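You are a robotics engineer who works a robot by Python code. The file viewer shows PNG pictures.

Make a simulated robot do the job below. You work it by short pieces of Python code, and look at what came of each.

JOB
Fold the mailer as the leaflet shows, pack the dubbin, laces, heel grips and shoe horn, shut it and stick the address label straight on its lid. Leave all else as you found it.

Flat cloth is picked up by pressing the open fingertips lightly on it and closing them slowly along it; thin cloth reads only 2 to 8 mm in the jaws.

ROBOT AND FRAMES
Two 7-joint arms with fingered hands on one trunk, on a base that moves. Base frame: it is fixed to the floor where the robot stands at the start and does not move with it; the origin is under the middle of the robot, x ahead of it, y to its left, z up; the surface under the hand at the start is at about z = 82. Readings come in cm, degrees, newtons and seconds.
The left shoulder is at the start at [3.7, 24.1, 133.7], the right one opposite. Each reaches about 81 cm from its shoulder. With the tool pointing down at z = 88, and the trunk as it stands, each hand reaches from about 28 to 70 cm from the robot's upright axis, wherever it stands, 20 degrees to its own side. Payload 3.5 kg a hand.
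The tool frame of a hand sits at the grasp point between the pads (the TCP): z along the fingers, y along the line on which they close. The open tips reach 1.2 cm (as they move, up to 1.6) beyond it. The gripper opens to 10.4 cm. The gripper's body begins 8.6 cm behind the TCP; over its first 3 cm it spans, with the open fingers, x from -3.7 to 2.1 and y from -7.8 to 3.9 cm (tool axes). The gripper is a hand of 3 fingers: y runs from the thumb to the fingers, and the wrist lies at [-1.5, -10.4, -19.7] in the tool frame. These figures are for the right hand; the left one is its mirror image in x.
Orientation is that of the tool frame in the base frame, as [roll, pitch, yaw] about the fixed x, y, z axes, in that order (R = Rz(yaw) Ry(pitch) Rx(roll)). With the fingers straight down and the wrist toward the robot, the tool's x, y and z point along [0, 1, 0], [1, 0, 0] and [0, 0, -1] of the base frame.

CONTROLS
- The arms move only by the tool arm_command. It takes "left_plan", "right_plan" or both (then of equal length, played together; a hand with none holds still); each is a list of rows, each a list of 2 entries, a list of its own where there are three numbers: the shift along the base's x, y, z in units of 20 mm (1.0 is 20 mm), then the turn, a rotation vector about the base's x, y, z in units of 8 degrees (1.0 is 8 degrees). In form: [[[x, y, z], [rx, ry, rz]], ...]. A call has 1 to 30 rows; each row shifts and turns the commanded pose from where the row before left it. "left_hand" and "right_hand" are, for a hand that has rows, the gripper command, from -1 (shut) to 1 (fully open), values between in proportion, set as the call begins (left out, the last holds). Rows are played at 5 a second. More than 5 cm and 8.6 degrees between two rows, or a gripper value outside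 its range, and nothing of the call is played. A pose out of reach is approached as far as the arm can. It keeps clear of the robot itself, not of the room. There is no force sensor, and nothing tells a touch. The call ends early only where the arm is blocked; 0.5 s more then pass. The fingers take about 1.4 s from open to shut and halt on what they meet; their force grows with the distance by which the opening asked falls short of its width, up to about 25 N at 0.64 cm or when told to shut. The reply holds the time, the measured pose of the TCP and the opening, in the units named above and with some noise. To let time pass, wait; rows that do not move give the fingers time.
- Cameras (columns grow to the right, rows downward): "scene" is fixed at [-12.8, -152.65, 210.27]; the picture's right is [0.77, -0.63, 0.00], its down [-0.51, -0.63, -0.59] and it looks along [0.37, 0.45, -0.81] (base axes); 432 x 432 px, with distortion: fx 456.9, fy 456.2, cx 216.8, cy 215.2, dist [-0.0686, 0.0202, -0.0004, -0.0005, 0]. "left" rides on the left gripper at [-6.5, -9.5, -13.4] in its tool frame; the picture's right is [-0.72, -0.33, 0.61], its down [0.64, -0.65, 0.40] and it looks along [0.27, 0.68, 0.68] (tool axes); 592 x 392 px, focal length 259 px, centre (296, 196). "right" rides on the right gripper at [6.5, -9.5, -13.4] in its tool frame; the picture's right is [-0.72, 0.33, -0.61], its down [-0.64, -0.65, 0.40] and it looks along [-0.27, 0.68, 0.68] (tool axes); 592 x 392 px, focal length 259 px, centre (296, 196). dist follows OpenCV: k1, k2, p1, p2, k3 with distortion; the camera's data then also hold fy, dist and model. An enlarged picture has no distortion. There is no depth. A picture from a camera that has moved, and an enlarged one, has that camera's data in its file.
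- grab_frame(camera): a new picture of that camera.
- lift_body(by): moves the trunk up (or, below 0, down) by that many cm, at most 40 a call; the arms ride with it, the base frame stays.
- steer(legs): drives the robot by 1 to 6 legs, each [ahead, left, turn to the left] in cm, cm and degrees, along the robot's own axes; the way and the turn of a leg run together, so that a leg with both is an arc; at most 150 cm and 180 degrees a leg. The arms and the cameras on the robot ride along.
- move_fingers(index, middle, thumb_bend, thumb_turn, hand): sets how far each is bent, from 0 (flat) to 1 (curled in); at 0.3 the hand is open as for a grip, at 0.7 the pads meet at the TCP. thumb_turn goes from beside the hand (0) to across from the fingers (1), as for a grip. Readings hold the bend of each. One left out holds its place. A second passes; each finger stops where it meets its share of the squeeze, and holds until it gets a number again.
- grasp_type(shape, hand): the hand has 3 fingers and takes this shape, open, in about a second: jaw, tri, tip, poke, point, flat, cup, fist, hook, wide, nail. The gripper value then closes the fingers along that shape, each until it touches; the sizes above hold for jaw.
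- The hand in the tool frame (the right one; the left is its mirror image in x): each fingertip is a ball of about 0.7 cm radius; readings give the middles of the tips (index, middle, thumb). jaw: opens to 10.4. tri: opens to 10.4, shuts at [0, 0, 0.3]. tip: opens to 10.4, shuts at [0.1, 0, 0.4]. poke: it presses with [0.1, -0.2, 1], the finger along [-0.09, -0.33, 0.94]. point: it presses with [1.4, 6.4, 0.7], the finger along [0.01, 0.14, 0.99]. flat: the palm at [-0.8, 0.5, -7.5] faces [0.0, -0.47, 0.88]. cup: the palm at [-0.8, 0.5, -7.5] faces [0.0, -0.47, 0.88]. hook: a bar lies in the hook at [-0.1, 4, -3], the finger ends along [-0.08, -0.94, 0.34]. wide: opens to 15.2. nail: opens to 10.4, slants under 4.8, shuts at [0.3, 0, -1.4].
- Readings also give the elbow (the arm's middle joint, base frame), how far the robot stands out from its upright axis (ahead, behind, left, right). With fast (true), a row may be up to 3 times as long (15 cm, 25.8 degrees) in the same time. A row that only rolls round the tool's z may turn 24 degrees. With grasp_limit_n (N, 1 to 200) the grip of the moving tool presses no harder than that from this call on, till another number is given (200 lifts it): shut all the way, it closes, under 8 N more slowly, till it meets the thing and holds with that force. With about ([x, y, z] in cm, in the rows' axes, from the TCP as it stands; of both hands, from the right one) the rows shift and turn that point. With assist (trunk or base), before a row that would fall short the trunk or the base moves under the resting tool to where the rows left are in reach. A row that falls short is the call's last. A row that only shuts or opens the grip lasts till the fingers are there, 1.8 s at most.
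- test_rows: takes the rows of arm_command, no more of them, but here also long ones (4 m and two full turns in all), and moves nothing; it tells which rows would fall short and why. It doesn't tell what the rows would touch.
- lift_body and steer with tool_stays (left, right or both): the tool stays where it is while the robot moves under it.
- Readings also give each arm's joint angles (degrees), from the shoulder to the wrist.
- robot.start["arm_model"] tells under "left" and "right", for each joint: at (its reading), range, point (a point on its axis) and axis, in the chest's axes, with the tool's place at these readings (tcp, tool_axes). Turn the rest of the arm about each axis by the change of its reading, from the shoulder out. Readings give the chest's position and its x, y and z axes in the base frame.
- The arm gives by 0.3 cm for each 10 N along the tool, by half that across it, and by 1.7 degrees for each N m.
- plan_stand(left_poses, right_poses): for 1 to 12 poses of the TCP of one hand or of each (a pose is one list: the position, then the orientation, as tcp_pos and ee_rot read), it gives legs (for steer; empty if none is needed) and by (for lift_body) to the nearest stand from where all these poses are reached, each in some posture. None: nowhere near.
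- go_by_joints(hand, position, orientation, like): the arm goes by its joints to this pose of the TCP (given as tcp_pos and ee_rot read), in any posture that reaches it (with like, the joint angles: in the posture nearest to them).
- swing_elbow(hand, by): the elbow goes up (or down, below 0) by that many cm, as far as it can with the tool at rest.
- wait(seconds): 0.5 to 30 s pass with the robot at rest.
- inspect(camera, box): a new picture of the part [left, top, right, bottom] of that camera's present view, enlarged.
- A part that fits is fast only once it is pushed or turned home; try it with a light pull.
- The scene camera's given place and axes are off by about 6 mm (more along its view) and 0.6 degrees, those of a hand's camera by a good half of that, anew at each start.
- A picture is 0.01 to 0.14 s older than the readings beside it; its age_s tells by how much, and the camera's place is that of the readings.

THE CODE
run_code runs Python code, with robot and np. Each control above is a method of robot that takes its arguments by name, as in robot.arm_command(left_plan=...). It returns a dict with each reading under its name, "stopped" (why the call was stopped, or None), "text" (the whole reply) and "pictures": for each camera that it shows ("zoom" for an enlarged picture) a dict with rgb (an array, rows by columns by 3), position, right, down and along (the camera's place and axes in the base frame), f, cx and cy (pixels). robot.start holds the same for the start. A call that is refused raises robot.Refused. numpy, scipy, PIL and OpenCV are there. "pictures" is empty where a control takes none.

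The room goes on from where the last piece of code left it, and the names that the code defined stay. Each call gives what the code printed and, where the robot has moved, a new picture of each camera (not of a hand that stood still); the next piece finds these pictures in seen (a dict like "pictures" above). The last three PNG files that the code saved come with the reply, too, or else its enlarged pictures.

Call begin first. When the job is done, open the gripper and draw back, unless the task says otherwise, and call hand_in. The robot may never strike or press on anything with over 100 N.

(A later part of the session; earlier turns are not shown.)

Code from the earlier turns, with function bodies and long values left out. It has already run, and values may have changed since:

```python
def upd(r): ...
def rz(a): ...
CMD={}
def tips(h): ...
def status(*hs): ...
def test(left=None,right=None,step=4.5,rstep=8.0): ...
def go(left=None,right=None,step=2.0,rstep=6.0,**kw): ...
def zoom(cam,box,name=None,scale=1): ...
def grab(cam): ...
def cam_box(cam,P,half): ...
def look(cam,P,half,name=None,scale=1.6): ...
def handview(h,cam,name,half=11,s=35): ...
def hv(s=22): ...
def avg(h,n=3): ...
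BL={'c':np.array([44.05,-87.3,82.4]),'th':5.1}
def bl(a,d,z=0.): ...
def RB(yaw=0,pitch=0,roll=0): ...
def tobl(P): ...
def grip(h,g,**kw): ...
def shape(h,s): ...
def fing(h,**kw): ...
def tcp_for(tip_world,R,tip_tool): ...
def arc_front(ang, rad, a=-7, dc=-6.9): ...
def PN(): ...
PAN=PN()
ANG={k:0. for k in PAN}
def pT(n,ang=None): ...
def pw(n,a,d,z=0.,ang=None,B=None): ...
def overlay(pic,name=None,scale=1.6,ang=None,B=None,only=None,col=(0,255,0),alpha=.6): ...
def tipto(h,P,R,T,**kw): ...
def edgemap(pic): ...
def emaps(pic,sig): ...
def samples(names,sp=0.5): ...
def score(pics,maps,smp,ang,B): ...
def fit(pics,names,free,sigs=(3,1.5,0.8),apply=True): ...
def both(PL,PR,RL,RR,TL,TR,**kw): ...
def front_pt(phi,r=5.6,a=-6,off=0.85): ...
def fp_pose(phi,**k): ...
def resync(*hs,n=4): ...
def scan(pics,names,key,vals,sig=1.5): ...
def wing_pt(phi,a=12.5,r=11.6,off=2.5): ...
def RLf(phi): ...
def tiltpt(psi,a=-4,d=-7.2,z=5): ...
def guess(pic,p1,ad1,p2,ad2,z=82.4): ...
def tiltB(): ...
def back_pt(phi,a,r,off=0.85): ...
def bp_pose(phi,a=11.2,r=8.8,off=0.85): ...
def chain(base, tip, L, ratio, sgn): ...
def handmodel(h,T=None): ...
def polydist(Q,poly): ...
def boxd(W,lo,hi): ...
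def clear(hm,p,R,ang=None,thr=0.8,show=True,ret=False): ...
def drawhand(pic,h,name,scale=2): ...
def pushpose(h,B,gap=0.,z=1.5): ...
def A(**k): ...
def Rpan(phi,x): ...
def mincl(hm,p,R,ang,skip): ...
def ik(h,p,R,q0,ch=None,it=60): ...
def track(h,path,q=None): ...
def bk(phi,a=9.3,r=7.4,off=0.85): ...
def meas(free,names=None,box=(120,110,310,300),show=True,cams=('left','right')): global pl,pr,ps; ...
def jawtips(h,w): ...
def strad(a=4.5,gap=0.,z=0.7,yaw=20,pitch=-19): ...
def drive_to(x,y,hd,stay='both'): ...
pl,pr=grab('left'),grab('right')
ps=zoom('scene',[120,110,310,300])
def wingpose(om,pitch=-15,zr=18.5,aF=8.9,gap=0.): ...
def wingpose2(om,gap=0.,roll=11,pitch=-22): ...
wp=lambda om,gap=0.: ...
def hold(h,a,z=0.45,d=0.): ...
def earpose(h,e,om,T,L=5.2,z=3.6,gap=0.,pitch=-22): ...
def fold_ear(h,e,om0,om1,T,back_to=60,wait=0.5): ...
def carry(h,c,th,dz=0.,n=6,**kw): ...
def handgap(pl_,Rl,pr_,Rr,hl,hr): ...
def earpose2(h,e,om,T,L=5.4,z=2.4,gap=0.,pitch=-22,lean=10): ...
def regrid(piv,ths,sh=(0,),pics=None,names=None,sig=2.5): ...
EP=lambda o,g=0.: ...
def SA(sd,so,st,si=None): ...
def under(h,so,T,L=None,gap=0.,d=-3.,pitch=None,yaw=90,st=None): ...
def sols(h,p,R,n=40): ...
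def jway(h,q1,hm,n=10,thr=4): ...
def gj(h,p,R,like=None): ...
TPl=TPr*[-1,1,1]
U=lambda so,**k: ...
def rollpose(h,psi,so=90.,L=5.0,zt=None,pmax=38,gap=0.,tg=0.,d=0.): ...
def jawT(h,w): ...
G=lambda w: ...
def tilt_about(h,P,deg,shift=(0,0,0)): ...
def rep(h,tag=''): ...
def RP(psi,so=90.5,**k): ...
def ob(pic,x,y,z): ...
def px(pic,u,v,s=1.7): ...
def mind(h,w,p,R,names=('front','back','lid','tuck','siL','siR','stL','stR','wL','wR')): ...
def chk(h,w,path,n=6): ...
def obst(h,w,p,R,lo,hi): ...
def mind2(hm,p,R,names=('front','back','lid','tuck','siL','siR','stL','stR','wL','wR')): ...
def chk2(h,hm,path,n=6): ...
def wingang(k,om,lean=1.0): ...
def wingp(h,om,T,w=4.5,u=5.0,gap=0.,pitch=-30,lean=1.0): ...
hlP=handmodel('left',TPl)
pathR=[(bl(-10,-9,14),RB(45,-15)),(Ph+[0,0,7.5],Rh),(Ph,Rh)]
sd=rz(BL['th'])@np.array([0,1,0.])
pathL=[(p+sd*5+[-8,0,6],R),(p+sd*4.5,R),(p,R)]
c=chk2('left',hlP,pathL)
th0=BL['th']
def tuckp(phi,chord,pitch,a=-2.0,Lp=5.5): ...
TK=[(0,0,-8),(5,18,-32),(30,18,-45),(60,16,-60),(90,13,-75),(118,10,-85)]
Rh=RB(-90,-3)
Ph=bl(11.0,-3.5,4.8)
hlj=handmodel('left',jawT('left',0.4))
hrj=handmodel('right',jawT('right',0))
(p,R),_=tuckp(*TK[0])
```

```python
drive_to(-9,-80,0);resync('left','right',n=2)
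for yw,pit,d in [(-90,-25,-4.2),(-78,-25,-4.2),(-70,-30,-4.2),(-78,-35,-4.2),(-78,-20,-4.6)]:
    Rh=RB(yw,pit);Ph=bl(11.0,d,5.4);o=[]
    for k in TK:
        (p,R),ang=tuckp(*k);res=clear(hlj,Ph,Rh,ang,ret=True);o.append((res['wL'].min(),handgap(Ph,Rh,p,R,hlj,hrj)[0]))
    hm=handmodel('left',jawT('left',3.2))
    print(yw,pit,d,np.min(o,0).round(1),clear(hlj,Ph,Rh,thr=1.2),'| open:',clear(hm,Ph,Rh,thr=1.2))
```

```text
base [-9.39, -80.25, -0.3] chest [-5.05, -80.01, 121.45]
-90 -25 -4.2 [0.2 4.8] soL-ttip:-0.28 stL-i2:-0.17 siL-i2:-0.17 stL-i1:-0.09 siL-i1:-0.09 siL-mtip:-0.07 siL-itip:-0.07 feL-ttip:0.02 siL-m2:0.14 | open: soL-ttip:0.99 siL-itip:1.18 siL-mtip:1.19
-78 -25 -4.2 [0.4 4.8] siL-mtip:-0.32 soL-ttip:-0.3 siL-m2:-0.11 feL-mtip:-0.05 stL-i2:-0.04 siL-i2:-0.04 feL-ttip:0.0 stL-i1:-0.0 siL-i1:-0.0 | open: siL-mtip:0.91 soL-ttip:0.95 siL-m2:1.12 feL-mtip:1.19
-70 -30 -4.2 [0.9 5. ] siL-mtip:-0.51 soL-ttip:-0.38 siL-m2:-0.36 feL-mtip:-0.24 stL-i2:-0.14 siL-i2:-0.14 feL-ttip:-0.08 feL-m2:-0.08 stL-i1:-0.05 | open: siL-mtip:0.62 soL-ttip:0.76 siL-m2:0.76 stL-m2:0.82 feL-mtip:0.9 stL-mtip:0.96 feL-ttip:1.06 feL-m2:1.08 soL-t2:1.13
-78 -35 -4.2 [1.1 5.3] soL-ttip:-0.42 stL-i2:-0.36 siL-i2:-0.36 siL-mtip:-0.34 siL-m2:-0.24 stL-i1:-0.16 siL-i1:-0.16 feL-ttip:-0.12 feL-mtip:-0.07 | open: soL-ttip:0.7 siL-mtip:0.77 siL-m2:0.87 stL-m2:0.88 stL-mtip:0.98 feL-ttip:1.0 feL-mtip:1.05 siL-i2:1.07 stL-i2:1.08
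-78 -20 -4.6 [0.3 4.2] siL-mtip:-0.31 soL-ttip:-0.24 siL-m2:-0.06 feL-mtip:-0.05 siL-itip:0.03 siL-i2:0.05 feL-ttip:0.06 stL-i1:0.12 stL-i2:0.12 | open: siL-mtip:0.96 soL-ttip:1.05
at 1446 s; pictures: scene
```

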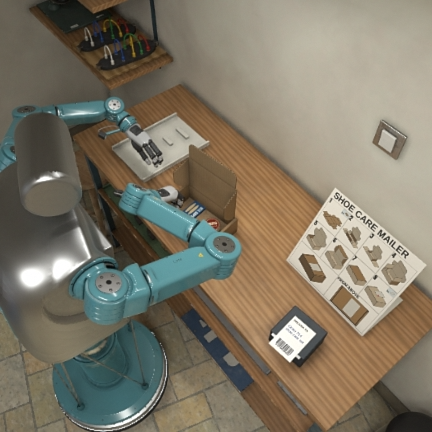

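```python
import inspect as _i
print(BL); print(ANG)
for k,v in PAN.items(): print(k,v)
status()
```

```text
{'c': array([ 39.33, -80.11,  82.4 ]), 'th': np.float64(7.944444882131288)}
{'floor': 0.0, 'front': np.float64(87.44321839676921), 'back': np.float64(89.55672747771618), 'lid': np.float64(-0.3454942471750031), 'tuck': 0.0, 'feL': 90, 'beL': 90, 'soL': 90, 'stL': 90, 'siL': 91, 'wL': np.float64(84.71914348265764), 'slotLb': 0.0, 'slotLf': 0.0, 'feR': 90, 'beR': 90, 'soR': 90, 'stR': 90, 'siR': 90, 'wR': np.float64(81.00946633245738), 'slotRb': 0.0, 'slotRf': 0.0}
floor (None, None, [(11.3, 7.1), (-11.3, 7.1), (-11.3, -7.1), (11.3, -7.1)])
front ('floor', ('d', -7.1, -1), [(11, -7.1), (11, -14.4), (1.1, -14.4), (0.8, -13.6), (0, -13.3), (-0.8, -13.6), (-1.1, -14.4), (-11, -14.4), (-11, -7.1)])
back ('floor', ('d', 7.1, 1), [(11, 7.1), (11, 14.35), (-11, 14.35), (-11, 7.1)])
lid ('back', ('d', 14.35, 1), [(10.2, 14.35), (10.2, 28.3), (-10.2, 28.3), (-10.2, 14.35)])
tuck ('lid', ('d', 28.3, 1), [(9.8, 28.3), (9.7, 33.2), (9.2, 34.5), (7.9, 35.1), (-7.9, 35.1), (-9.2, 34.5), (-9.7, 33.2), (-9.8, 28.3)])
feL ('front', ('a', 11, 1), [(11, -7.45), (17.3, -7.45), (17.7, -7.9), (17.7, -12.65), (15.2, -13.9), (11, -14.2)])
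beL ('back', ('a', 11, 1), [(11, 7.45), (17.3, 7.45), (17.7, 7.9), (17.7, 12.65), (15.2, 13.9), (11, 14.2)])
soL ('floor', ('a', 11.3, 1), [(11.3, 7.1), (11.9, 7.28), (18.65, 7.28), (18.65, -7.28), (11.9, -7.28), (11.3, -7.1)])
stL ('soL', ('a', 18.65, 1), [(18.65, 6.9), (19.25, 6.9), (19.25, -6.9), (18.65, -6.9)])
siL ('stL', ('a', 19.25, 1), [(19.25, 6.9), (26.35, 6.6), (26.35, 5.1), (26.65, 4.9), (26.65, 2.55), (26.35, 2.35), (26.35, -2.35), (26.65, -2.55), (26.65, -4.9), (26.35, -5.1), (26.35, -6.6), (19.25, -6.9)])
wL ('lid', ('a', 10.2, 1), [(10.2, 14.7), (11.5, 14.95), (13, 15.9), (15, 18.1), (16.6, 20.6), (16.6, 25.4), (10.2, 27.6)])
slotLb ('floor', None, [(10.45, 2.3), (10.9, 2.3), (10.9, 5.25), (10.45, 5.25)])
slotLf ('floor', None, [(10.45, -2.3), (10.9, -2.3), (10.9, -5.25), (10.45, -5.25)])
feR ('front', ('a', -11, -1), [(-11, -7.45), (-17.3, -7.45), (-17.7, -7.9), (-17.7, -12.65), (-15.2, -13.9), (-11, -14.2)])
beR ('back', ('a', -11, -1), [(-11, 7.45), (-17.3, 7.45), (-17.7, 7.9), (-17.7, 12.65), (-15.2, 13.9), (-11, 14.2)])
soR ('floor', ('a', -11.3, -1), [(-11.3, 7.1), (-11.9, 7.28), (-18.65, 7.28), (-18.65, -7.28), (-11.9, -7.28), (-11.3, -7.1)])
stR ('soR', ('a', -18.65, -1), [(-18.65, 6.9), (-19.25, 6.9), (-19.25, -6.9), (-18.65, -6.9)])
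siR ('stR', ('a', -19.25, -1), [(-19.25, 6.9), (-26.35, 6.6), (-26.35, 5.1), (-26.65, 4.9), (-26.65, 2.55), (-26.35, 2.35), (-26.35, -2.35), (-26.65, -2.55), (-26.65, -4.9), (-26.35, -5.1), (-26.35, -6.6), (-19.25, -6.9)])
wR ('lid', ('a', -10.2, -1), [(-10.2, 14.7), (-11.5, 14.95), (-13, 15.9), (-15, 18.1), (-16.6, 20.6), (-16.6, 25.4), (-10.2, 27.6)])
slotRb ('floor', None, [(-10.45, 2.3), (-10.9, 2.3), (-10.9, 5.25), (-10.45, 5.25)])
slotRf ('floor', None, [(-10.45, -2.3), (-10.9, -2.3), (-10.9, -5.25), (-10.45, -5.25)])
left p [ 38.53 -56.24  94.59] err [0. 0. 0.] roterr [-0. -0. -0.] w 3.5 bend [0.57, 0.56, 0.56, 1.0] 
   tips [[38.26, -58.61, 95.48], [39.92, -58.4, 95.54], [38.12, -54.22, 93.03]] 
   q [54.9, 62.4, -59.1, 85.9, 140.7, -59.8, -86.0] elbow [10.57, -30.17, 111.52]
right p [ 30.15 -77.79  96.07] err [0. 0. 0.] roterr [-0. -0.  0.] w 2.86 bend [0.59, 0.59, 0.59, 1.0] 
   tips [[32.24, -76.9, 95.88], [32.51, -78.62, 95.89], [27.83, -78.07, 95.55]] 
   q [80.1, 11.8, -89.7, 124.2, 32.4, -103.8, 96.0] elbow [25.74, -107.77, 112.62]
at 1446 s; pictures: none, as the robot has not moved
```

```python
ps=grab('scene'); pl=grab('left'); pr=grab('right')
look('scene',bl(0,0,8),25,'s.png',1.6)
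overlay(pl,'l.png'); overlay(pr,'r.png')
import dis
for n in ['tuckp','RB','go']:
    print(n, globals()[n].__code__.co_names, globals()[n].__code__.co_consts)
```

```text
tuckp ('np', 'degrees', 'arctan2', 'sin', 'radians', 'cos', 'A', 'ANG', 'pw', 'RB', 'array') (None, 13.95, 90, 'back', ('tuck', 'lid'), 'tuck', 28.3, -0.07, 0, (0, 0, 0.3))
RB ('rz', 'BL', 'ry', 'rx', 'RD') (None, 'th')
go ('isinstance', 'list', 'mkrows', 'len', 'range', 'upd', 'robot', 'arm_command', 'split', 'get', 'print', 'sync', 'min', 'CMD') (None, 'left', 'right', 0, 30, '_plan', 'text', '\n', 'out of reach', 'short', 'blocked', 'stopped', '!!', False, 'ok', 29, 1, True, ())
at 1446 s; pictures: s.png, l.png, r.png
```

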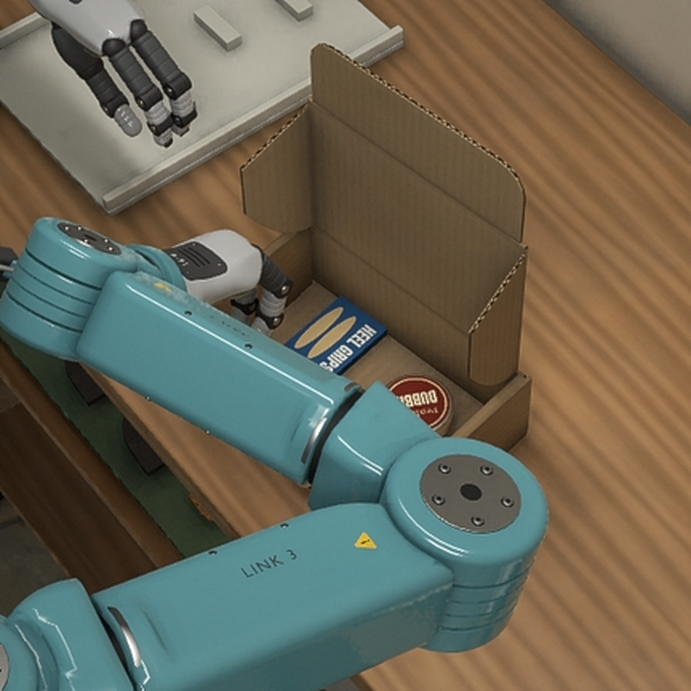

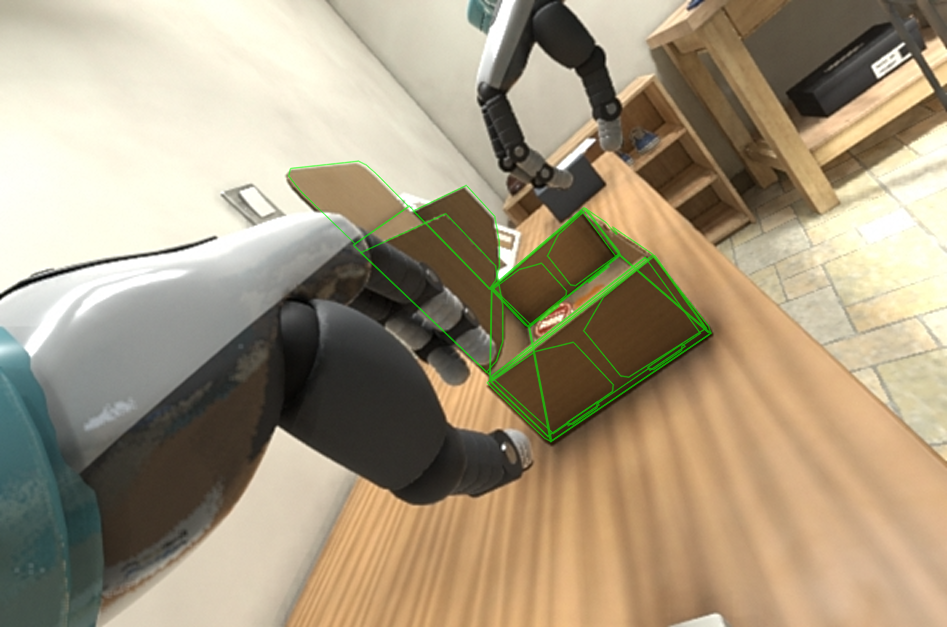

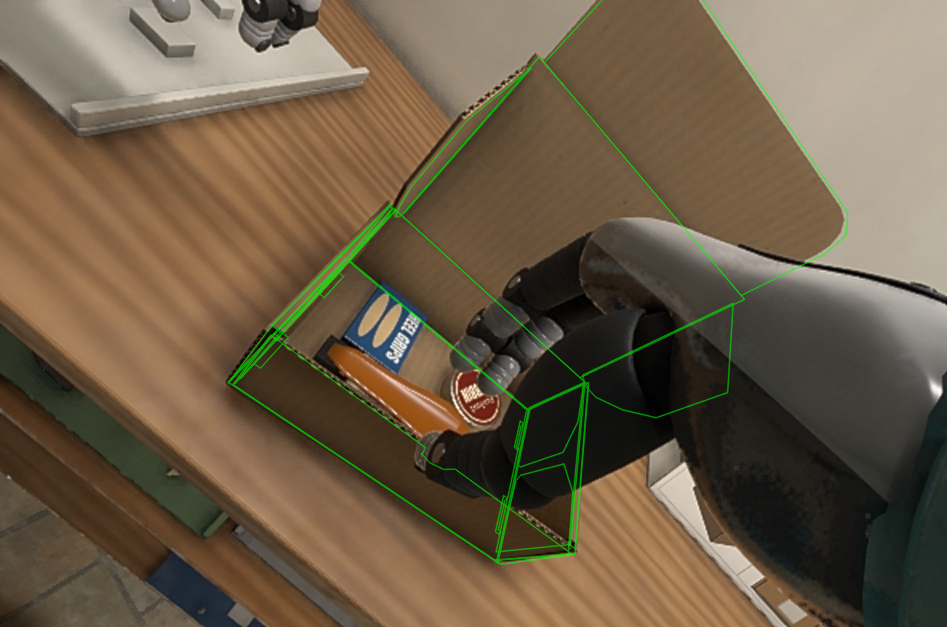

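```python
resync('left','right')
Rl=RB(-85,-32); Pl=bl(11.0,-4.2,5.4)
pathL=[(Pl+np.array([0,2,6.0]),Rl),(Pl,Rl)]
print(test(left=pathL))
chk('left',3.2,pathL)
TK=[(0,0,-8),(5,18,-32),(30,18,-45),(60,16,-60),(90,13,-75),(118,10,-85)]
W=[tuckp(*t) for t in TK]
for (p,R),ang in W: print(np.round(p,1),round(ang['lid'],1),ang['tuck'])
p0,R0=W[0][0]
pathR=[(p0+np.array([-12,0,3]),R0),(p0+np.array([0,0,4]),R0)]+[w[0] for w in W]
print(test(right=pathR))
print(track('right',pathR))
```

```text
every row is in reach
left fingertips at the last pose, as now bent (base frame): [[33.6, -72.3, 88.8], [35.3, -72.0, 88.8], [33.3, -68.1, 86.3]]
[ 46.7 -81.1 109.3] 0.4 0
[ 40.6 -82.  108.3] 17.0 5
[ 40.7 -81.9 107.8] 10.1 30
[ 41.7 -81.8 106.4] 0.5 60
[ 43.1 -81.6 104.3] -8.1 90
[ 44.3 -81.4 101.8] -12.7 118
every row is in reach
right fingertips at the last pose, as now bent (base frame): [[44.8, -80.7, 104.0], [45.0, -82.3, 104.0], [44.4, -81.3, 99.5]]
   [  96.   17.  -70.  122.   52. -108.   83.] 0.01 elbow [  26. -111.  122.]
   [ 97.  15. -71.  96.  50. -92.  64.] 0.0 elbow [  26. -110.  122.]
   [ 93.  17. -73.  98.  46. -89.  66.] 0.0 elbow [  26. -110.  120.]
   [ 88.  24. -85. 128.  14. -97.  86.] 0.0 elbow [  25. -114.  117.]
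   [ 85.  24. -94. 130.  -6. -98.  91.] 0.0 elbow [  25. -114.  115.]
   [  81.   23. -105.  124.  -30.  -97.   98.] 0.0 elbow [  24. -114.  112.]
   [  76.   20. -113.  111.  -51.  -98.  107.] 0.0 elbow [  24. -112.  110.]
   [  71.   16. -116.   95.  -62. -100.  116.] 0.0 elbow [  23. -110.  107.]
[  71.19   15.59 -115.95   95.39  -62.29 -100.19  115.84]
at 1448 s; pictures: scene
```

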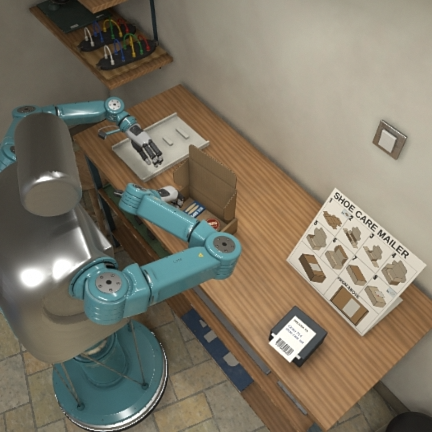

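```python
hm=handmodel('left',jawT('left',0.85))
for yaw,pit,d in [(-85,-32,-4.2),(-78,-35,-4.2),(-90,-30,-4.2),(-90,-30,-4.8),(-90,-25,-4.5)]:
    print(yaw,pit,d)
    for lid in (0,10,17):
        print('  lid',lid, clear(hm,bl(11,d,5.4),RB(yaw,pit),A(lid=lid),thr=2.0,show=False,ret=True))
hr=handmodel('right',jawT('right',0.2))
for (p,R),ang in W:
    print(np.round(p,1), clear(hr,p,R,ang,thr=1.0,show=False,ret=True), handgap(bl(11,-4.2,5.4),RB(-85,-32),p,R,hm,hr))
```

```text
17.  , 16.75, 16.51, 16.27, 16.04, 15.82, 15.62, 15.9 , 15.81, 15.75,
       15.72, 15.72, 15.97, 16.12, 16.28, 16.44, 16.62, 21.34, 20.33, 20.61, 19.57, 19.92, 18.84, 19.25, 18.13, 18.59, 17.44, 17.99, 16.8 , 17.46, 16.24,
       16.26, 17.19, 17.53, 11.29, 15.42]), 'soL': array([19.43, 19.24, 19.05, 18.86, 18.67, 18.49, 18.3 , 18.27, 18.1 , 17.94, 17.78, 17.74, 17.59, 17.44, 17.31, 20.91, 20.84, 20.77, 20.7 , 20.63, 20.56,
       20.49, 20.42, 20.5 , 20.22, 19.95, 19.68, 19.54, 19.19, 18.85, 18.54, 15.23, 15.19, 15.16, 15.12, 15.09, 15.06, 15.03, 14.99, 15.42, 15.46, 15.51,
       15.56, 15.6 , 15.88, 16.05, 16.23, 16.41, 16.6 , 20.1 , 19.01, 19.17, 18.02, 18.27, 17.07, 17.41, 16.15, 16.59, 15.28, 15.82, 14.46, 15.11, 13.69,
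       13.12, 13.12, 12.56,  5.85, 10.86]), 'stL': array([19.08, 18.88, 18.68, 18.49, 18.3 , 18.11, 17.92, 17.89, 17.71, 17.54, 17.38, 17.34, 17.18, 17.03, 16.89, 20.52, 20.45, 20.38, 20.31, 20.24, 20.16,
       20.09, 20.02, 20.1 , 19.82, 19.54, 19.26, 19.12, 18.77, 18.42, 18.1 , 14.79, 14.75, 14.71, 14.68, 14.64, 14.6 , 14.57, 14.54, 14.95, 15.  , 15.04,
       15.09, 15.14, 15.41, 15.59, 15.77, 15.95, 16.15, 19.71, 18.64, 18.75, 17.63, 17.83, 16.66, 16.95, 15.73, 16.12, 14.83, 15.33, 13.99, 14.61, 13.21,
       12.64, 12.72, 12.25,  5.51, 10.47]), 'siL': array([19.08, 18.88, 18.68, 18.49, 18.3 , 18.11, 17.92, 17.89, 17.71, 17.54, 17.38, 17.34, 17.18, 17.03, 16.89, 20.52, 20.45, 20.38, 20.31, 20.24, 20.16,
       20.09, 20.02, 20.1 , 19.82, 19.54, 19.26, 19.12, 18.77, 18.42, 18.1 , 14.79, 14.75, 14.71, 14.68, 14.64, 14.6 , 14.57, 14.54, 14.95, 15.  , 15.04,
       15.09, 15.14, 15.41, 15.59, 15.77, 15.95, 16.15, 19.71, 18.64, 18.75, 17.63, 17.83, 16.66, 16.95, 15.73, 16.12, 14.83, 15.33, 13.99, 14.61, 13.21,
       12.64, 12.72, 12.25,  5.51, 10.47]), 'wL': array([13.11, 12.78, 12.47, 12.19, 11.95, 11.73, 11.54, 11.54, 11.42, 11.34, 11.28, 11.35, 11.3 , 11.25, 11.24, 14.99, 14.71, 14.46, 14.23, 14.02, 13.83,
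       13.67, 13.53, 13.57, 13.42, 13.27, 13.14, 13.15, 13.05, 12.97, 12.93, 13.14, 12.83, 12.53, 12.26, 12.01, 11.79, 11.6 , 11.44, 11.75, 11.65, 11.57,
       11.54, 11.53, 11.77, 11.77, 11.78, 11.79, 11.82, 14.73, 13.3 , 14.68, 13.25, 14.74, 13.32, 14.82, 13.42, 14.91, 13.52, 15.  , 13.62, 15.1 , 13.73,
       15.16, 17.11, 18.6 , 12.58, 15.62]), 'feR': array([18.45, 18.23, 18.02, 17.83, 17.67, 17.52, 17.4 , 17.46, 17.39, 17.35, 17.32, 17.45, 17.44, 17.43, 17.45, 17.65, 17.58, 17.53, 17.49, 17.48, 17.49,
       17.52, 17.57, 17.79, 17.62, 17.48, 17.36, 17.38, 17.12, 16.86, 16.62, 13.84, 13.73, 13.61, 13.49, 13.38, 13.27, 13.18, 13.12, 13.54, 13.63, 13.76,
       13.91, 14.08, 14.48, 14.79, 15.1 , 15.41, 15.75, 16.74, 17.54, 15.51, 16.35, 14.29, 15.17, 13.08, 14.01, 11.89, 12.88, 10.73, 11.78,  9.59, 10.71,
        7.27,  7.21,  6.99, 14.07, 12.77]), 'beR': array([19.51, 19.1 , 18.71, 18.33, 17.97, 17.62, 17.3 , 17.14, 16.87, 16.62, 16.37, 16.25, 16.02, 15.78, 15.57, 18.78, 18.51, 18.26, 18.03, 17.82, 17.62,
       17.45, 17.29, 17.3 , 16.93, 16.56, 16.2 , 15.97, 15.51, 15.06, 14.63, 16.04, 15.69, 15.35, 15.  , 14.66, 14.32, 14.  , 13.69, 13.85, 13.66, 13.5 ,
       13.36, 13.26, 13.41, 13.52, 13.63, 13.74, 13.87, 18.13, 18.87, 17.2 , 17.96, 16.31, 17.1 , 15.42, 16.23, 14.54, 15.38, 13.71, 14.57, 12.95, 13.84,
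       11.87, 13.04, 13.78, 17.41, 16.96]), 'soR': array([18.3 , 18.06, 17.82, 17.58, 17.35, 17.11, 16.88, 16.79, 16.57, 16.36, 16.14, 16.06, 15.85, 15.65, 15.46, 17.45, 17.37, 17.28, 17.2 , 17.12, 17.03,
       16.95, 16.87, 16.93, 16.6 , 16.27, 15.94, 15.74, 15.31, 14.89, 14.49, 13.82, 13.69, 13.56, 13.43, 13.3 , 13.18, 13.05, 12.92, 13.24, 13.19, 13.14,
       13.1 , 13.05, 13.23, 13.36, 13.49, 13.62, 13.77, 16.57, 17.4 , 15.36, 16.23, 14.16, 15.08, 12.98, 13.95, 11.82, 12.85, 10.69, 11.78,  9.58, 10.74,
        7.34,  7.36,  7.2 , 14.33, 12.98]), 'stR': array([17.98, 17.74, 17.5 , 17.26, 17.02, 16.78, 16.54, 16.46, 16.24, 16.02, 15.8 , 15.71, 15.5 , 15.29, 15.11, 17.2 , 17.11, 17.02, 16.94, 16.85, 16.77,
       16.68, 16.6 , 16.66, 16.33, 15.99, 15.65, 15.45, 15.01, 14.58, 14.17, 13.42, 13.29, 13.16, 13.03, 12.9 , 12.77, 12.64, 12.51, 12.84, 12.79, 12.74,
       12.69, 12.65, 12.83, 12.96, 13.1 , 13.24, 13.4 , 16.3 , 17.09, 15.08, 15.91, 13.87, 14.74, 12.67, 13.6 , 11.49, 12.47, 10.33, 11.38,  9.22, 10.33,
        7.01,  7.12,  7.1 , 13.83, 12.54]), 'siR': array([17.98, 17.74, 17.5 , 17.26, 17.02, 16.78, 16.54, 16.46, 16.24, 16.02, 15.8 , 15.71, 15.5 , 15.29, 15.11, 17.2 , 17.11, 17.02, 16.94, 16.85, 16.77,
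       16.68, 16.6 , 16.66, 16.33, 15.99, 15.65, 15.45, 15.01, 14.58, 14.17, 13.42, 13.29, 13.16, 13.03, 12.9 , 12.77, 12.64, 12.51, 12.84, 12.79, 12.74,
       12.69, 12.65, 12.83, 12.96, 13.1 , 13.24, 13.4 , 16.3 , 17.09, 15.08, 15.91, 13.87, 14.74, 12.67, 13.6 , 11.49, 12.47, 10.33, 11.38,  9.22, 10.33,
        7.01,  7.12,  7.1 , 13.83, 12.54]), 'wR': array([11.85, 11.43, 11.03, 10.66, 10.32, 10.01,  9.73,  9.63,  9.44,  9.26,  9.1 ,  9.07,  8.93,  8.8 ,  8.69, 10.39, 10.  ,  9.63,  9.29,  8.97,  8.69,
        8.44,  8.22,  8.19,  7.94,  7.7 ,  7.49,  7.42,  7.24,  7.1 ,  7.01, 11.93, 11.48, 11.05, 10.63, 10.24,  9.86,  9.52,  9.19,  9.35,  9.08,  8.84,
        8.65,  8.48,  8.54,  8.42,  8.3 ,  8.18,  8.07, 10.19, 11.43, 10.03, 11.26, 10.01, 11.22, 10.04, 11.22, 10.07, 11.22, 10.11, 11.23, 10.16, 11.26,
       10.79, 13.27, 15.32, 18.54, 17.43]), 'TABLE': array([22.83, 22.57, 22.3 , 22.04, 21.78, 21.51, 21.25, 21.14, 20.89, 20.64, 20.4 , 20.28, 20.05, 19.81, 19.6 , 23.04, 22.94, 22.85, 22.76, 22.66, 22.57,
       22.48, 22.38, 22.44, 22.06, 21.69, 21.31, 21.06, 20.57, 20.07, 19.59, 17.33, 17.21, 17.09, 16.97, 16.85, 16.73, 16.61, 16.49, 16.82, 16.81, 16.81,
       16.8 , 16.8 , 17.02, 17.24, 17.45, 17.67, 17.91, 22.09, 22.09, 20.79, 20.79, 19.49, 19.49, 18.18, 18.18, 16.88, 16.88, 15.58, 15.58, 14.27, 14.27,
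       11.16,  9.59,  6.32,  8.51, 11.45]), 'TRAY': array([34.68, 34.48, 34.28, 34.09, 33.89, 33.69, 33.5 , 33.46, 33.28, 33.1 , 32.92, 32.88, 32.71, 32.54, 32.39, 36.51, 36.39, 36.27, 36.14, 36.02, 35.89,
       35.77, 35.65, 35.67, 35.4 , 35.13, 34.86, 34.73, 34.42, 34.11, 33.84, 31.93, 31.81, 31.71, 31.61, 31.53, 31.45, 31.37, 31.29, 31.66, 31.63, 31.61,
       31.58, 31.55, 31.75, 31.83, 31.91, 31.99, 32.09, 35.88, 34.49, 35.26, 33.85, 34.67, 33.24, 34.13, 32.67, 33.63, 32.15, 33.17, 31.68, 32.76, 31.25,
       31.42, 31.85, 31.37, 24.6 , 29.52]), 'DISP': array([44.43, 44.38, 44.33, 44.28, 44.24, 44.2 , 44.16, 44.27, 44.23, 44.2 , 44.17, 44.27, 44.24, 44.22, 44.23, 42.58, 42.62, 42.67, 42.71, 42.75, 42.79,
       42.83, 42.87, 43.07, 43.  , 42.93, 42.86, 42.94, 42.83, 42.72, 42.65, 42.  , 41.99, 41.99, 41.98, 41.97, 41.97, 41.96, 41.96, 42.4 , 42.43, 42.46,
       42.48, 42.51, 42.77, 42.85, 42.93, 43.02, 43.14, 41.88, 43.44, 41.14, 42.71, 40.42, 42.  , 39.73, 41.32, 39.06, 40.67, 38.42, 40.04, 37.8 , 39.44,
       36.05, 35.38, 33.4 , 44.61, 42.68]), 'WALL': array([42.15, 41.53, 40.92, 40.3 , 39.69, 39.07, 38.46, 37.99, 37.42, 36.84, 36.27, 35.83, 35.28, 34.73, 34.2 , 41.94, 41.33, 40.71, 40.1 , 39.49, 38.88,
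       38.26, 37.65, 37.19, 36.63, 36.08, 35.52, 35.1 , 34.71, 34.31, 33.94, 44.18, 43.55, 42.93, 42.3 , 41.67, 41.05, 40.42, 39.8 , 39.62, 38.94, 38.26,
       37.58, 36.9 , 36.45, 35.92, 35.39, 34.85, 34.34, 42.18, 42.42, 42.6 , 42.84, 43.02, 43.26, 43.44, 43.67, 43.86, 44.09, 44.28, 44.51, 44.7 , 44.93,
       45.77, 48.49, 50.56, 48.93, 50.22]), 'LEAF': array([36.75, 36.33, 35.93, 35.53, 35.14, 34.75, 34.38, 34.16, 33.83, 33.5 , 33.19, 33.01, 32.72, 32.44, 32.19, 35.2 , 34.85, 34.5 , 34.16, 33.83, 33.5 ,
       33.18, 32.87, 32.71, 32.35, 32.  , 31.66, 31.47, 31.18, 30.9 , 30.65, 35.86, 35.47, 35.08, 34.7 , 34.32, 33.95, 33.59, 33.23, 33.33, 33.  , 32.67,
       32.35, 32.04, 31.96, 31.79, 31.61, 31.45, 31.3 , 34.96, 36.29, 34.65, 35.98, 34.34, 35.67, 34.03, 35.36, 33.73, 35.05, 33.42, 34.74, 33.11, 34.43,
       32.56, 33.55, 33.67, 39.46, 38.66])} (np.float64(4.97), 'i0', 'cam')
at 1448 s; pictures: none, as the robot has not moved
```

```python
def cl(hm,p,R,ang,thr=1.5):
    d=clear(hm,p,R,ang,thr=thr,show=False,ret=True)
    return {k:round(float(v.min()),1) for k,v in d.items() if v.min()<thr}
for yaw,pit,d in [(-85,-32,-4.2),(-78,-35,-4.2),(-90,-30,-4.2),(-90,-30,-4.8)]:
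    print(yaw,pit,d)
    for lid in (0,10,17):
        print('  lid',lid, cl(hm,bl(11,d,5.4),RB(yaw,pit),A(lid=lid),2.0))
for (p,R),ang in W:
    print(np.round(p,1), cl(hr,p,R,ang), handgap(bl(11,-4.2,5.4),RB(-85,-32),p,R,hm,hr))
```

```text
-85 -32 -4.2
  lid 0 {'front': 1.8, 'feL': 0.1, 'soL': -0.2, 'stL': 0.0, 'siL': 0.0}
  lid 10 {'front': 1.8, 'feL': 0.1, 'soL': -0.2, 'stL': 0.0, 'siL': 0.0, 'wL': 1.8}
  lid 17 {'front': 1.8, 'feL': 0.1, 'soL': -0.2, 'stL': 0.0, 'siL': 0.0, 'wL': 0.9}
-78 -35 -4.2
  lid 0 {'front': 1.9, 'feL': 0.1, 'soL': -0.2, 'stL': -0.0, 'siL': -0.2}
  lid 10 {'front': 1.9, 'feL': 0.1, 'soL': -0.2, 'stL': -0.0, 'siL': -0.2, 'wL': 1.9}
  lid 17 {'front': 1.9, 'feL': 0.1, 'soL': -0.2, 'stL': -0.0, 'siL': -0.2, 'wL': 1.1}
-90 -30 -4.2
  lid 0 {'front': 1.7, 'feL': 0.2, 'soL': -0.1, 'stL': 0.0, 'siL': 0.0}
  lid 10 {'front': 1.7, 'feL': 0.2, 'soL': -0.1, 'stL': 0.0, 'siL': 0.0, 'wL': 1.7}
  lid 17 {'front': 1.7, 'feL': 0.2, 'soL': -0.1, 'stL': 0.0, 'siL': 0.0, 'wL': 0.6}
-90 -30 -4.8
  lid 0 {'front': 1.2, 'feL': 0.2, 'soL': -0.1, 'stL': 0.0, 'siL': 0.0}
  lid 10 {'front': 1.2, 'feL': 0.2, 'soL': -0.1, 'stL': 0.0, 'siL': 0.0}
  lid 17 {'front': 1.2, 'feL': 0.2, 'soL': -0.1, 'stL': 0.0, 'siL': 0.0, 'wL': 1.2}
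[ 46.7 -81.1 109.3] {'tuck': 0.0} (np.float64(19.26), 'm0', 'ttip')
[ 40.6 -82.  108.3] {'tuck': 0.0} (np.float64(16.52), 'm0', 'ttip')
[ 40.7 -81.9 107.8] {'tuck': 0.0} (np.float64(15.96), 'palm', 'cam')
[ 41.7 -81.8 106.4] {'tuck': 0.0} (np.float64(11.79), 'i0', 'cam')
[ 43.1 -81.6 104.3] {'tuck': 0.0} (np.float64(7.67), 'i0', 'cam')
[ 44.3 -81.4 101.8] {'tuck': -0.0} (np.float64(4.97), 'i0', 'cam')
at 1448 s; pictures: none, as the robot has not moved
```

```python
Rl=RB(-87,-31); Pl=bl(11.0,-4.4,5.4)
r=go(left=[(Pl+np.array([0,2,7.0]),Rl),(Pl+np.array([0,0.3,4.0]),Rl)],left_hand=G(3.2))
print(r['ok']); rep('left')
print([np.round(tobl(t),2) for t in tips('left')])
pl=grab('left'); pr=grab('right'); overlay(pl,'l.png'); overlay(pr,'r.png')
```

```text
True
 w 3.2 bend [0.58, 0.58, 0.58, 1.0] tips [[8.87, -4.92, 10.27], [8.86, -3.21, 10.34], [12.94, -4.48, 7.95]] err [-0.26 -0.06  0.08]
[array([ 8.87, -4.92, 10.27]), array([ 8.86, -3.21, 10.34]), array([12.94, -4.48,  7.95])]
at 1452 s; pictures: scene, left, l.png, r.png
```

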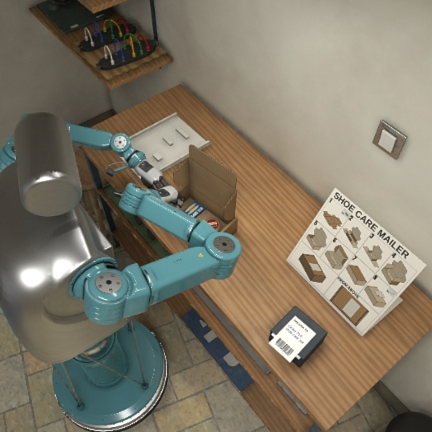

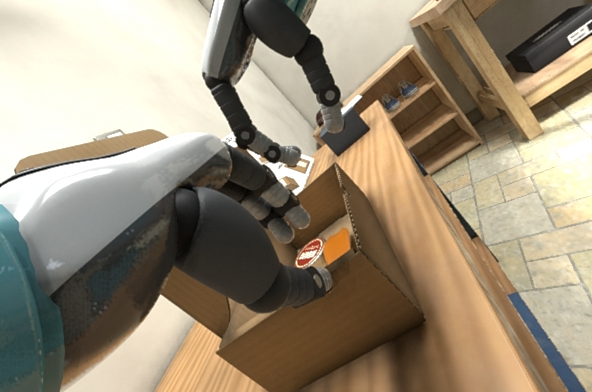

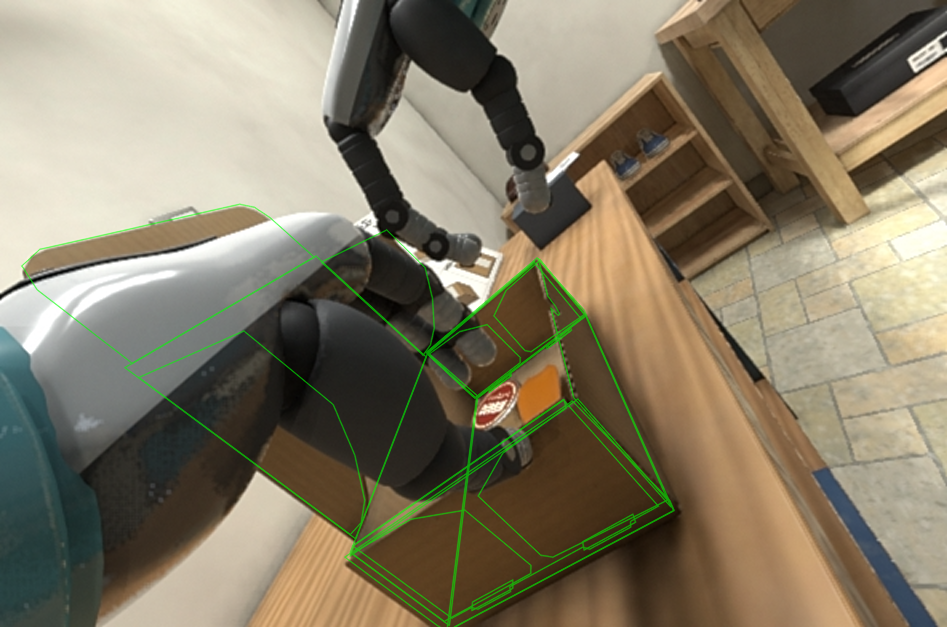

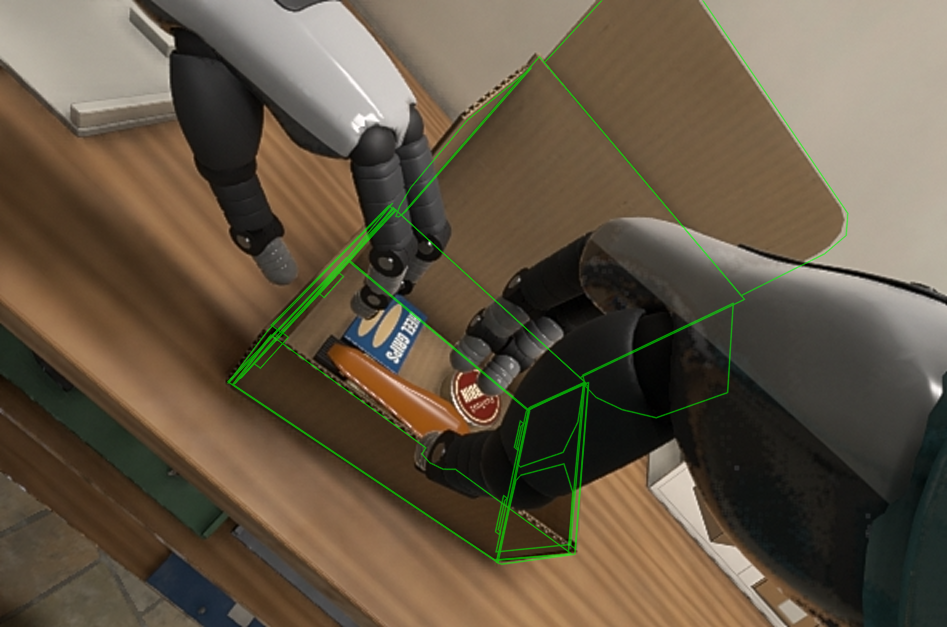

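```python
Pl=bl(11.25,-4.4,5.4)
r=go(left=[(Pl,Rl)],step=1.2); print(r['ok']); rep('left')
grip('left',-1); rep('left','pinched')
r=go(left=[(Pl+np.array([0,0,-0.5]),Rl)],step=0.3); rep('left','pressed')
p0,R0=W[0][0]
r=go(right=[(p0+np.array([-14,2,-3]),R0),(p0+np.array([-10,0,5]),R0),(p0+np.array([0,0,4.5]),R0)],right_hand=G(3.0)); print(r['ok']); rep('right')
meas(['cx','cy','th','lid'] if False else [],show=True) if False else None
pl=grab('left'); pr=grab('right'); overlay(pl,'l.png'); overlay(pr,'r.png'); look('scene',bl(0,0,12),25,'s.png',1.6)
```

```text
True
 w 3.2 bend [0.58, 0.58, 0.58, 1.0] tips [[8.85, -4.93, 6.42], [8.85, -3.23, 6.49], [12.92, -4.5, 4.1]] err [-0.23 -0.03  0.22]
pinched w 0.64 bend [0.7, 0.68, 0.64, 1.0] tips [[10.23, -5.25, 5.64], [10.12, -3.32, 5.68], [12.01, -4.39, 4.73]] err [-0.2   0.08  0.17]
pressed w 0.62 bend [0.7, 0.68, 0.64, 1.0] tips [[10.34, -5.2, 5.33], [10.16, -3.47, 5.51], [12.05, -4.53, 4.56]] err [-0.15 -0.07  0.5 ]
True
 w 2.86 bend [0.59, 0.59, 0.59, 1.0] tips [[-1.3, 9.3, 31.35], [-3.04, 9.34, 31.37], [-1.89, 4.8, 30.78]] err [ 0.09 -0.01 -0.01]
at 1463 s; pictures: scene, right, left, l.png, r.png, s.png
```

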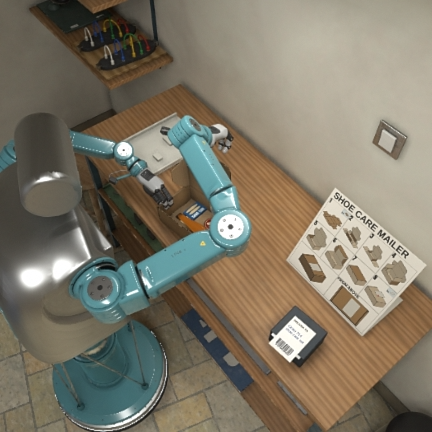

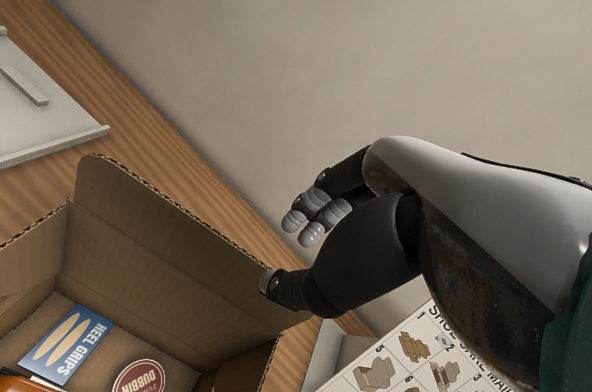

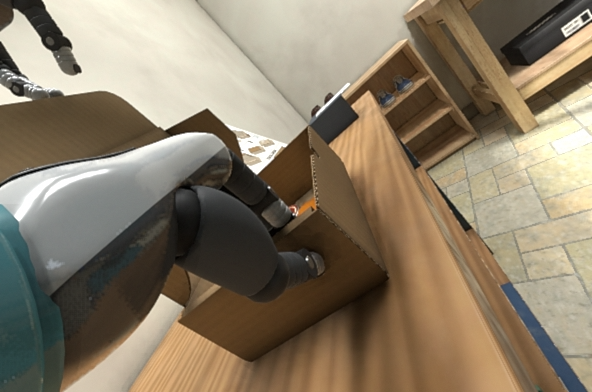

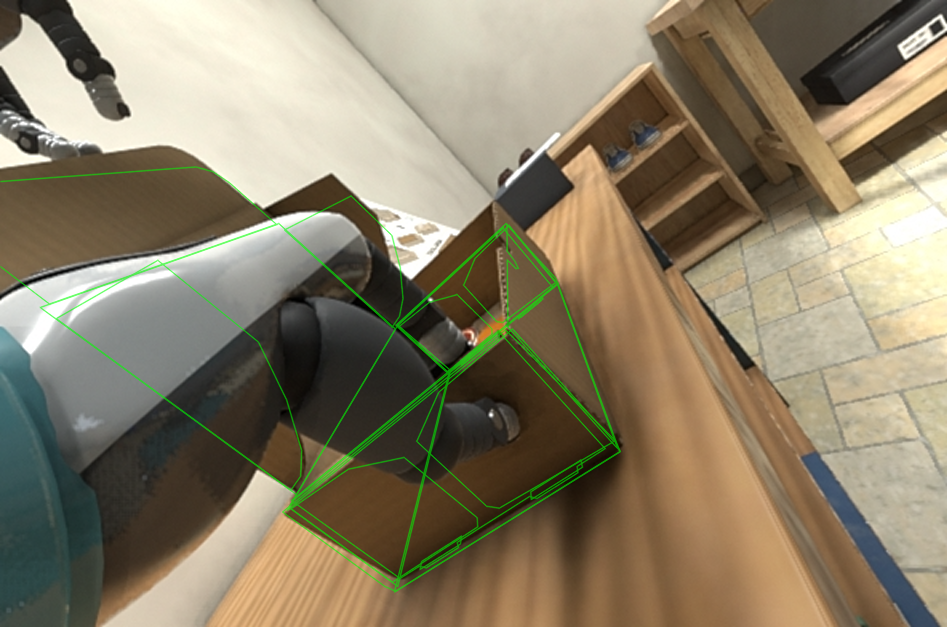

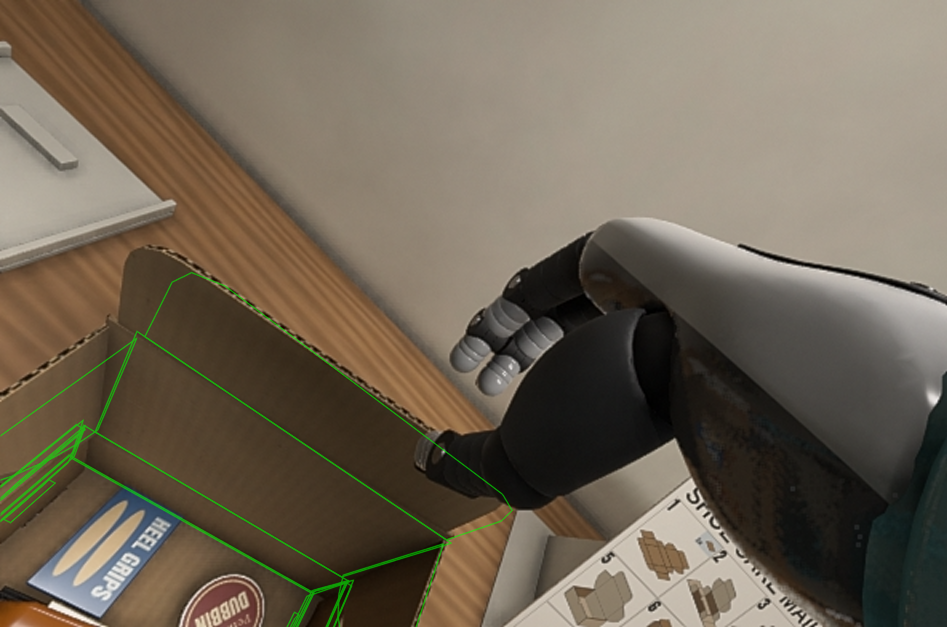

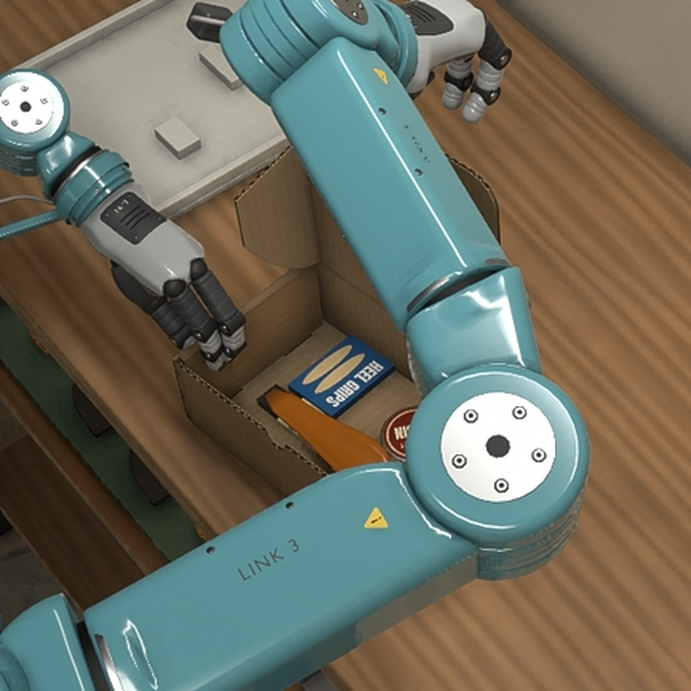

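```python
Rl=RB(-87,-23)
r=go(left=[(Pl+np.array([0,-0.3,-0.5]),Rl)],step=0.3,rstep=2.5); rep('left','pressed')
pl=grab('left'); pr=grab('right'); overlay(pl,'l.png'); overlay(pr,'r.png')
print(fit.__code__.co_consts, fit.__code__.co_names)
```

```text
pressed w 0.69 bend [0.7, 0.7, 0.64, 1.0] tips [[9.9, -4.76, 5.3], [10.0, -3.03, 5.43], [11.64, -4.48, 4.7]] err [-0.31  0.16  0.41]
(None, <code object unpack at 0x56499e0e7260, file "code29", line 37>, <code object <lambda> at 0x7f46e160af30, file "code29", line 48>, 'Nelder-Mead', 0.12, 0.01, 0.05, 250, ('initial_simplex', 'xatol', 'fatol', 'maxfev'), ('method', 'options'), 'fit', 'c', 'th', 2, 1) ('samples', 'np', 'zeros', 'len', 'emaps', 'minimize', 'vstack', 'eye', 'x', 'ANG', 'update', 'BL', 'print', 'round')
at 1466 s; pictures: scene, left, l.png, r.png
```

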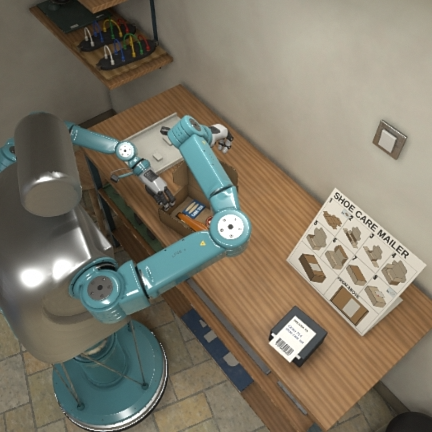

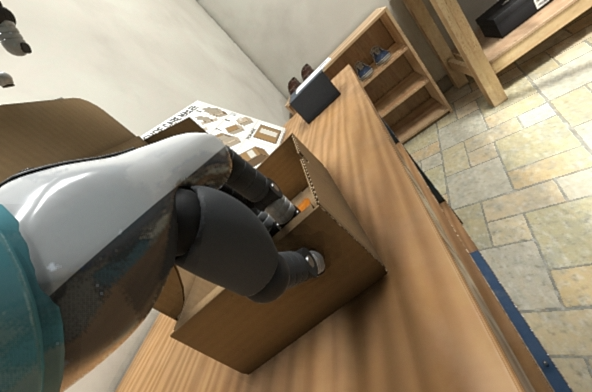

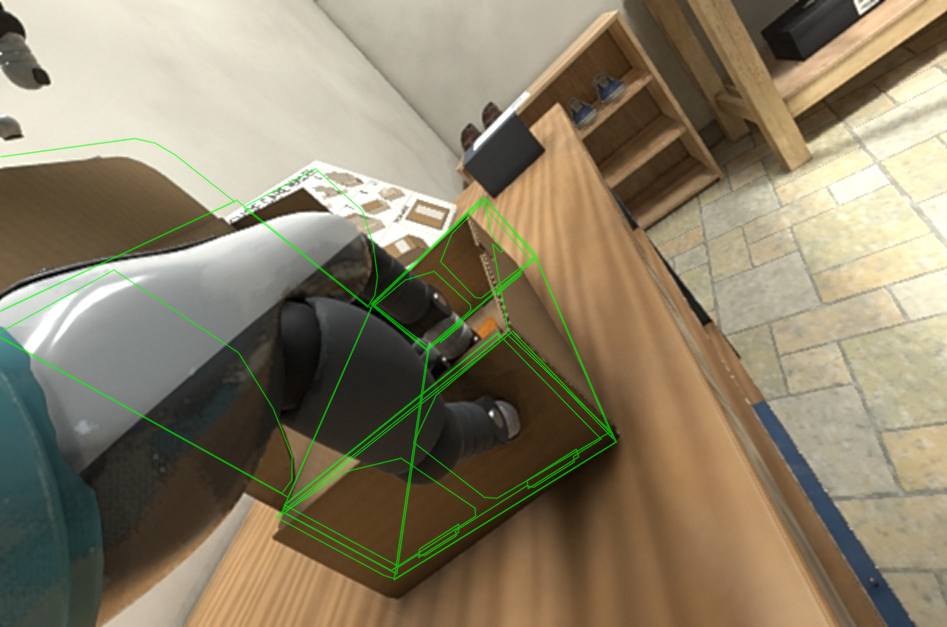

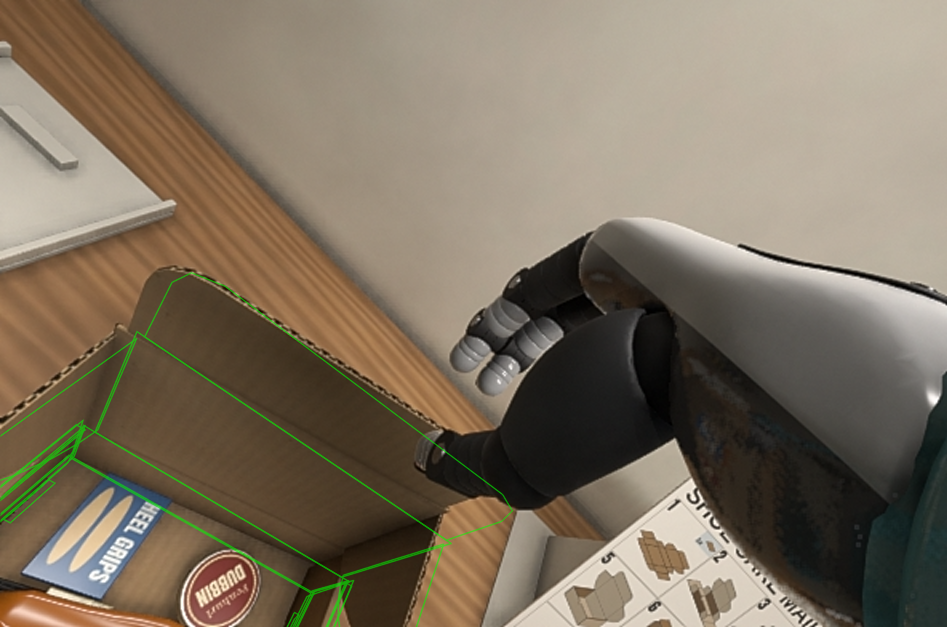

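```python
pv=bl(11,-4.4,0)
try:
    regrid(pv[:2],np.arange(8,18,1.0),sh=(-0.3,0,0.3),pics=[pl,pr],names=['front','back','lid','tuck','soL','wL'])
except Exception as e: print('err',e)
meas(['x','y','th','lid'],names=['front','back','lid','tuck','soL','wL','soR','wR'])
```

```text
err operands could not be broadcast together with shapes (3,) (2,) 
fit [ 40.21 -79.78  82.4 ] 13.2 {'lid': np.float64(0.3)}
at 1466 s; pictures: scene, a.png, b.png, c.png
```

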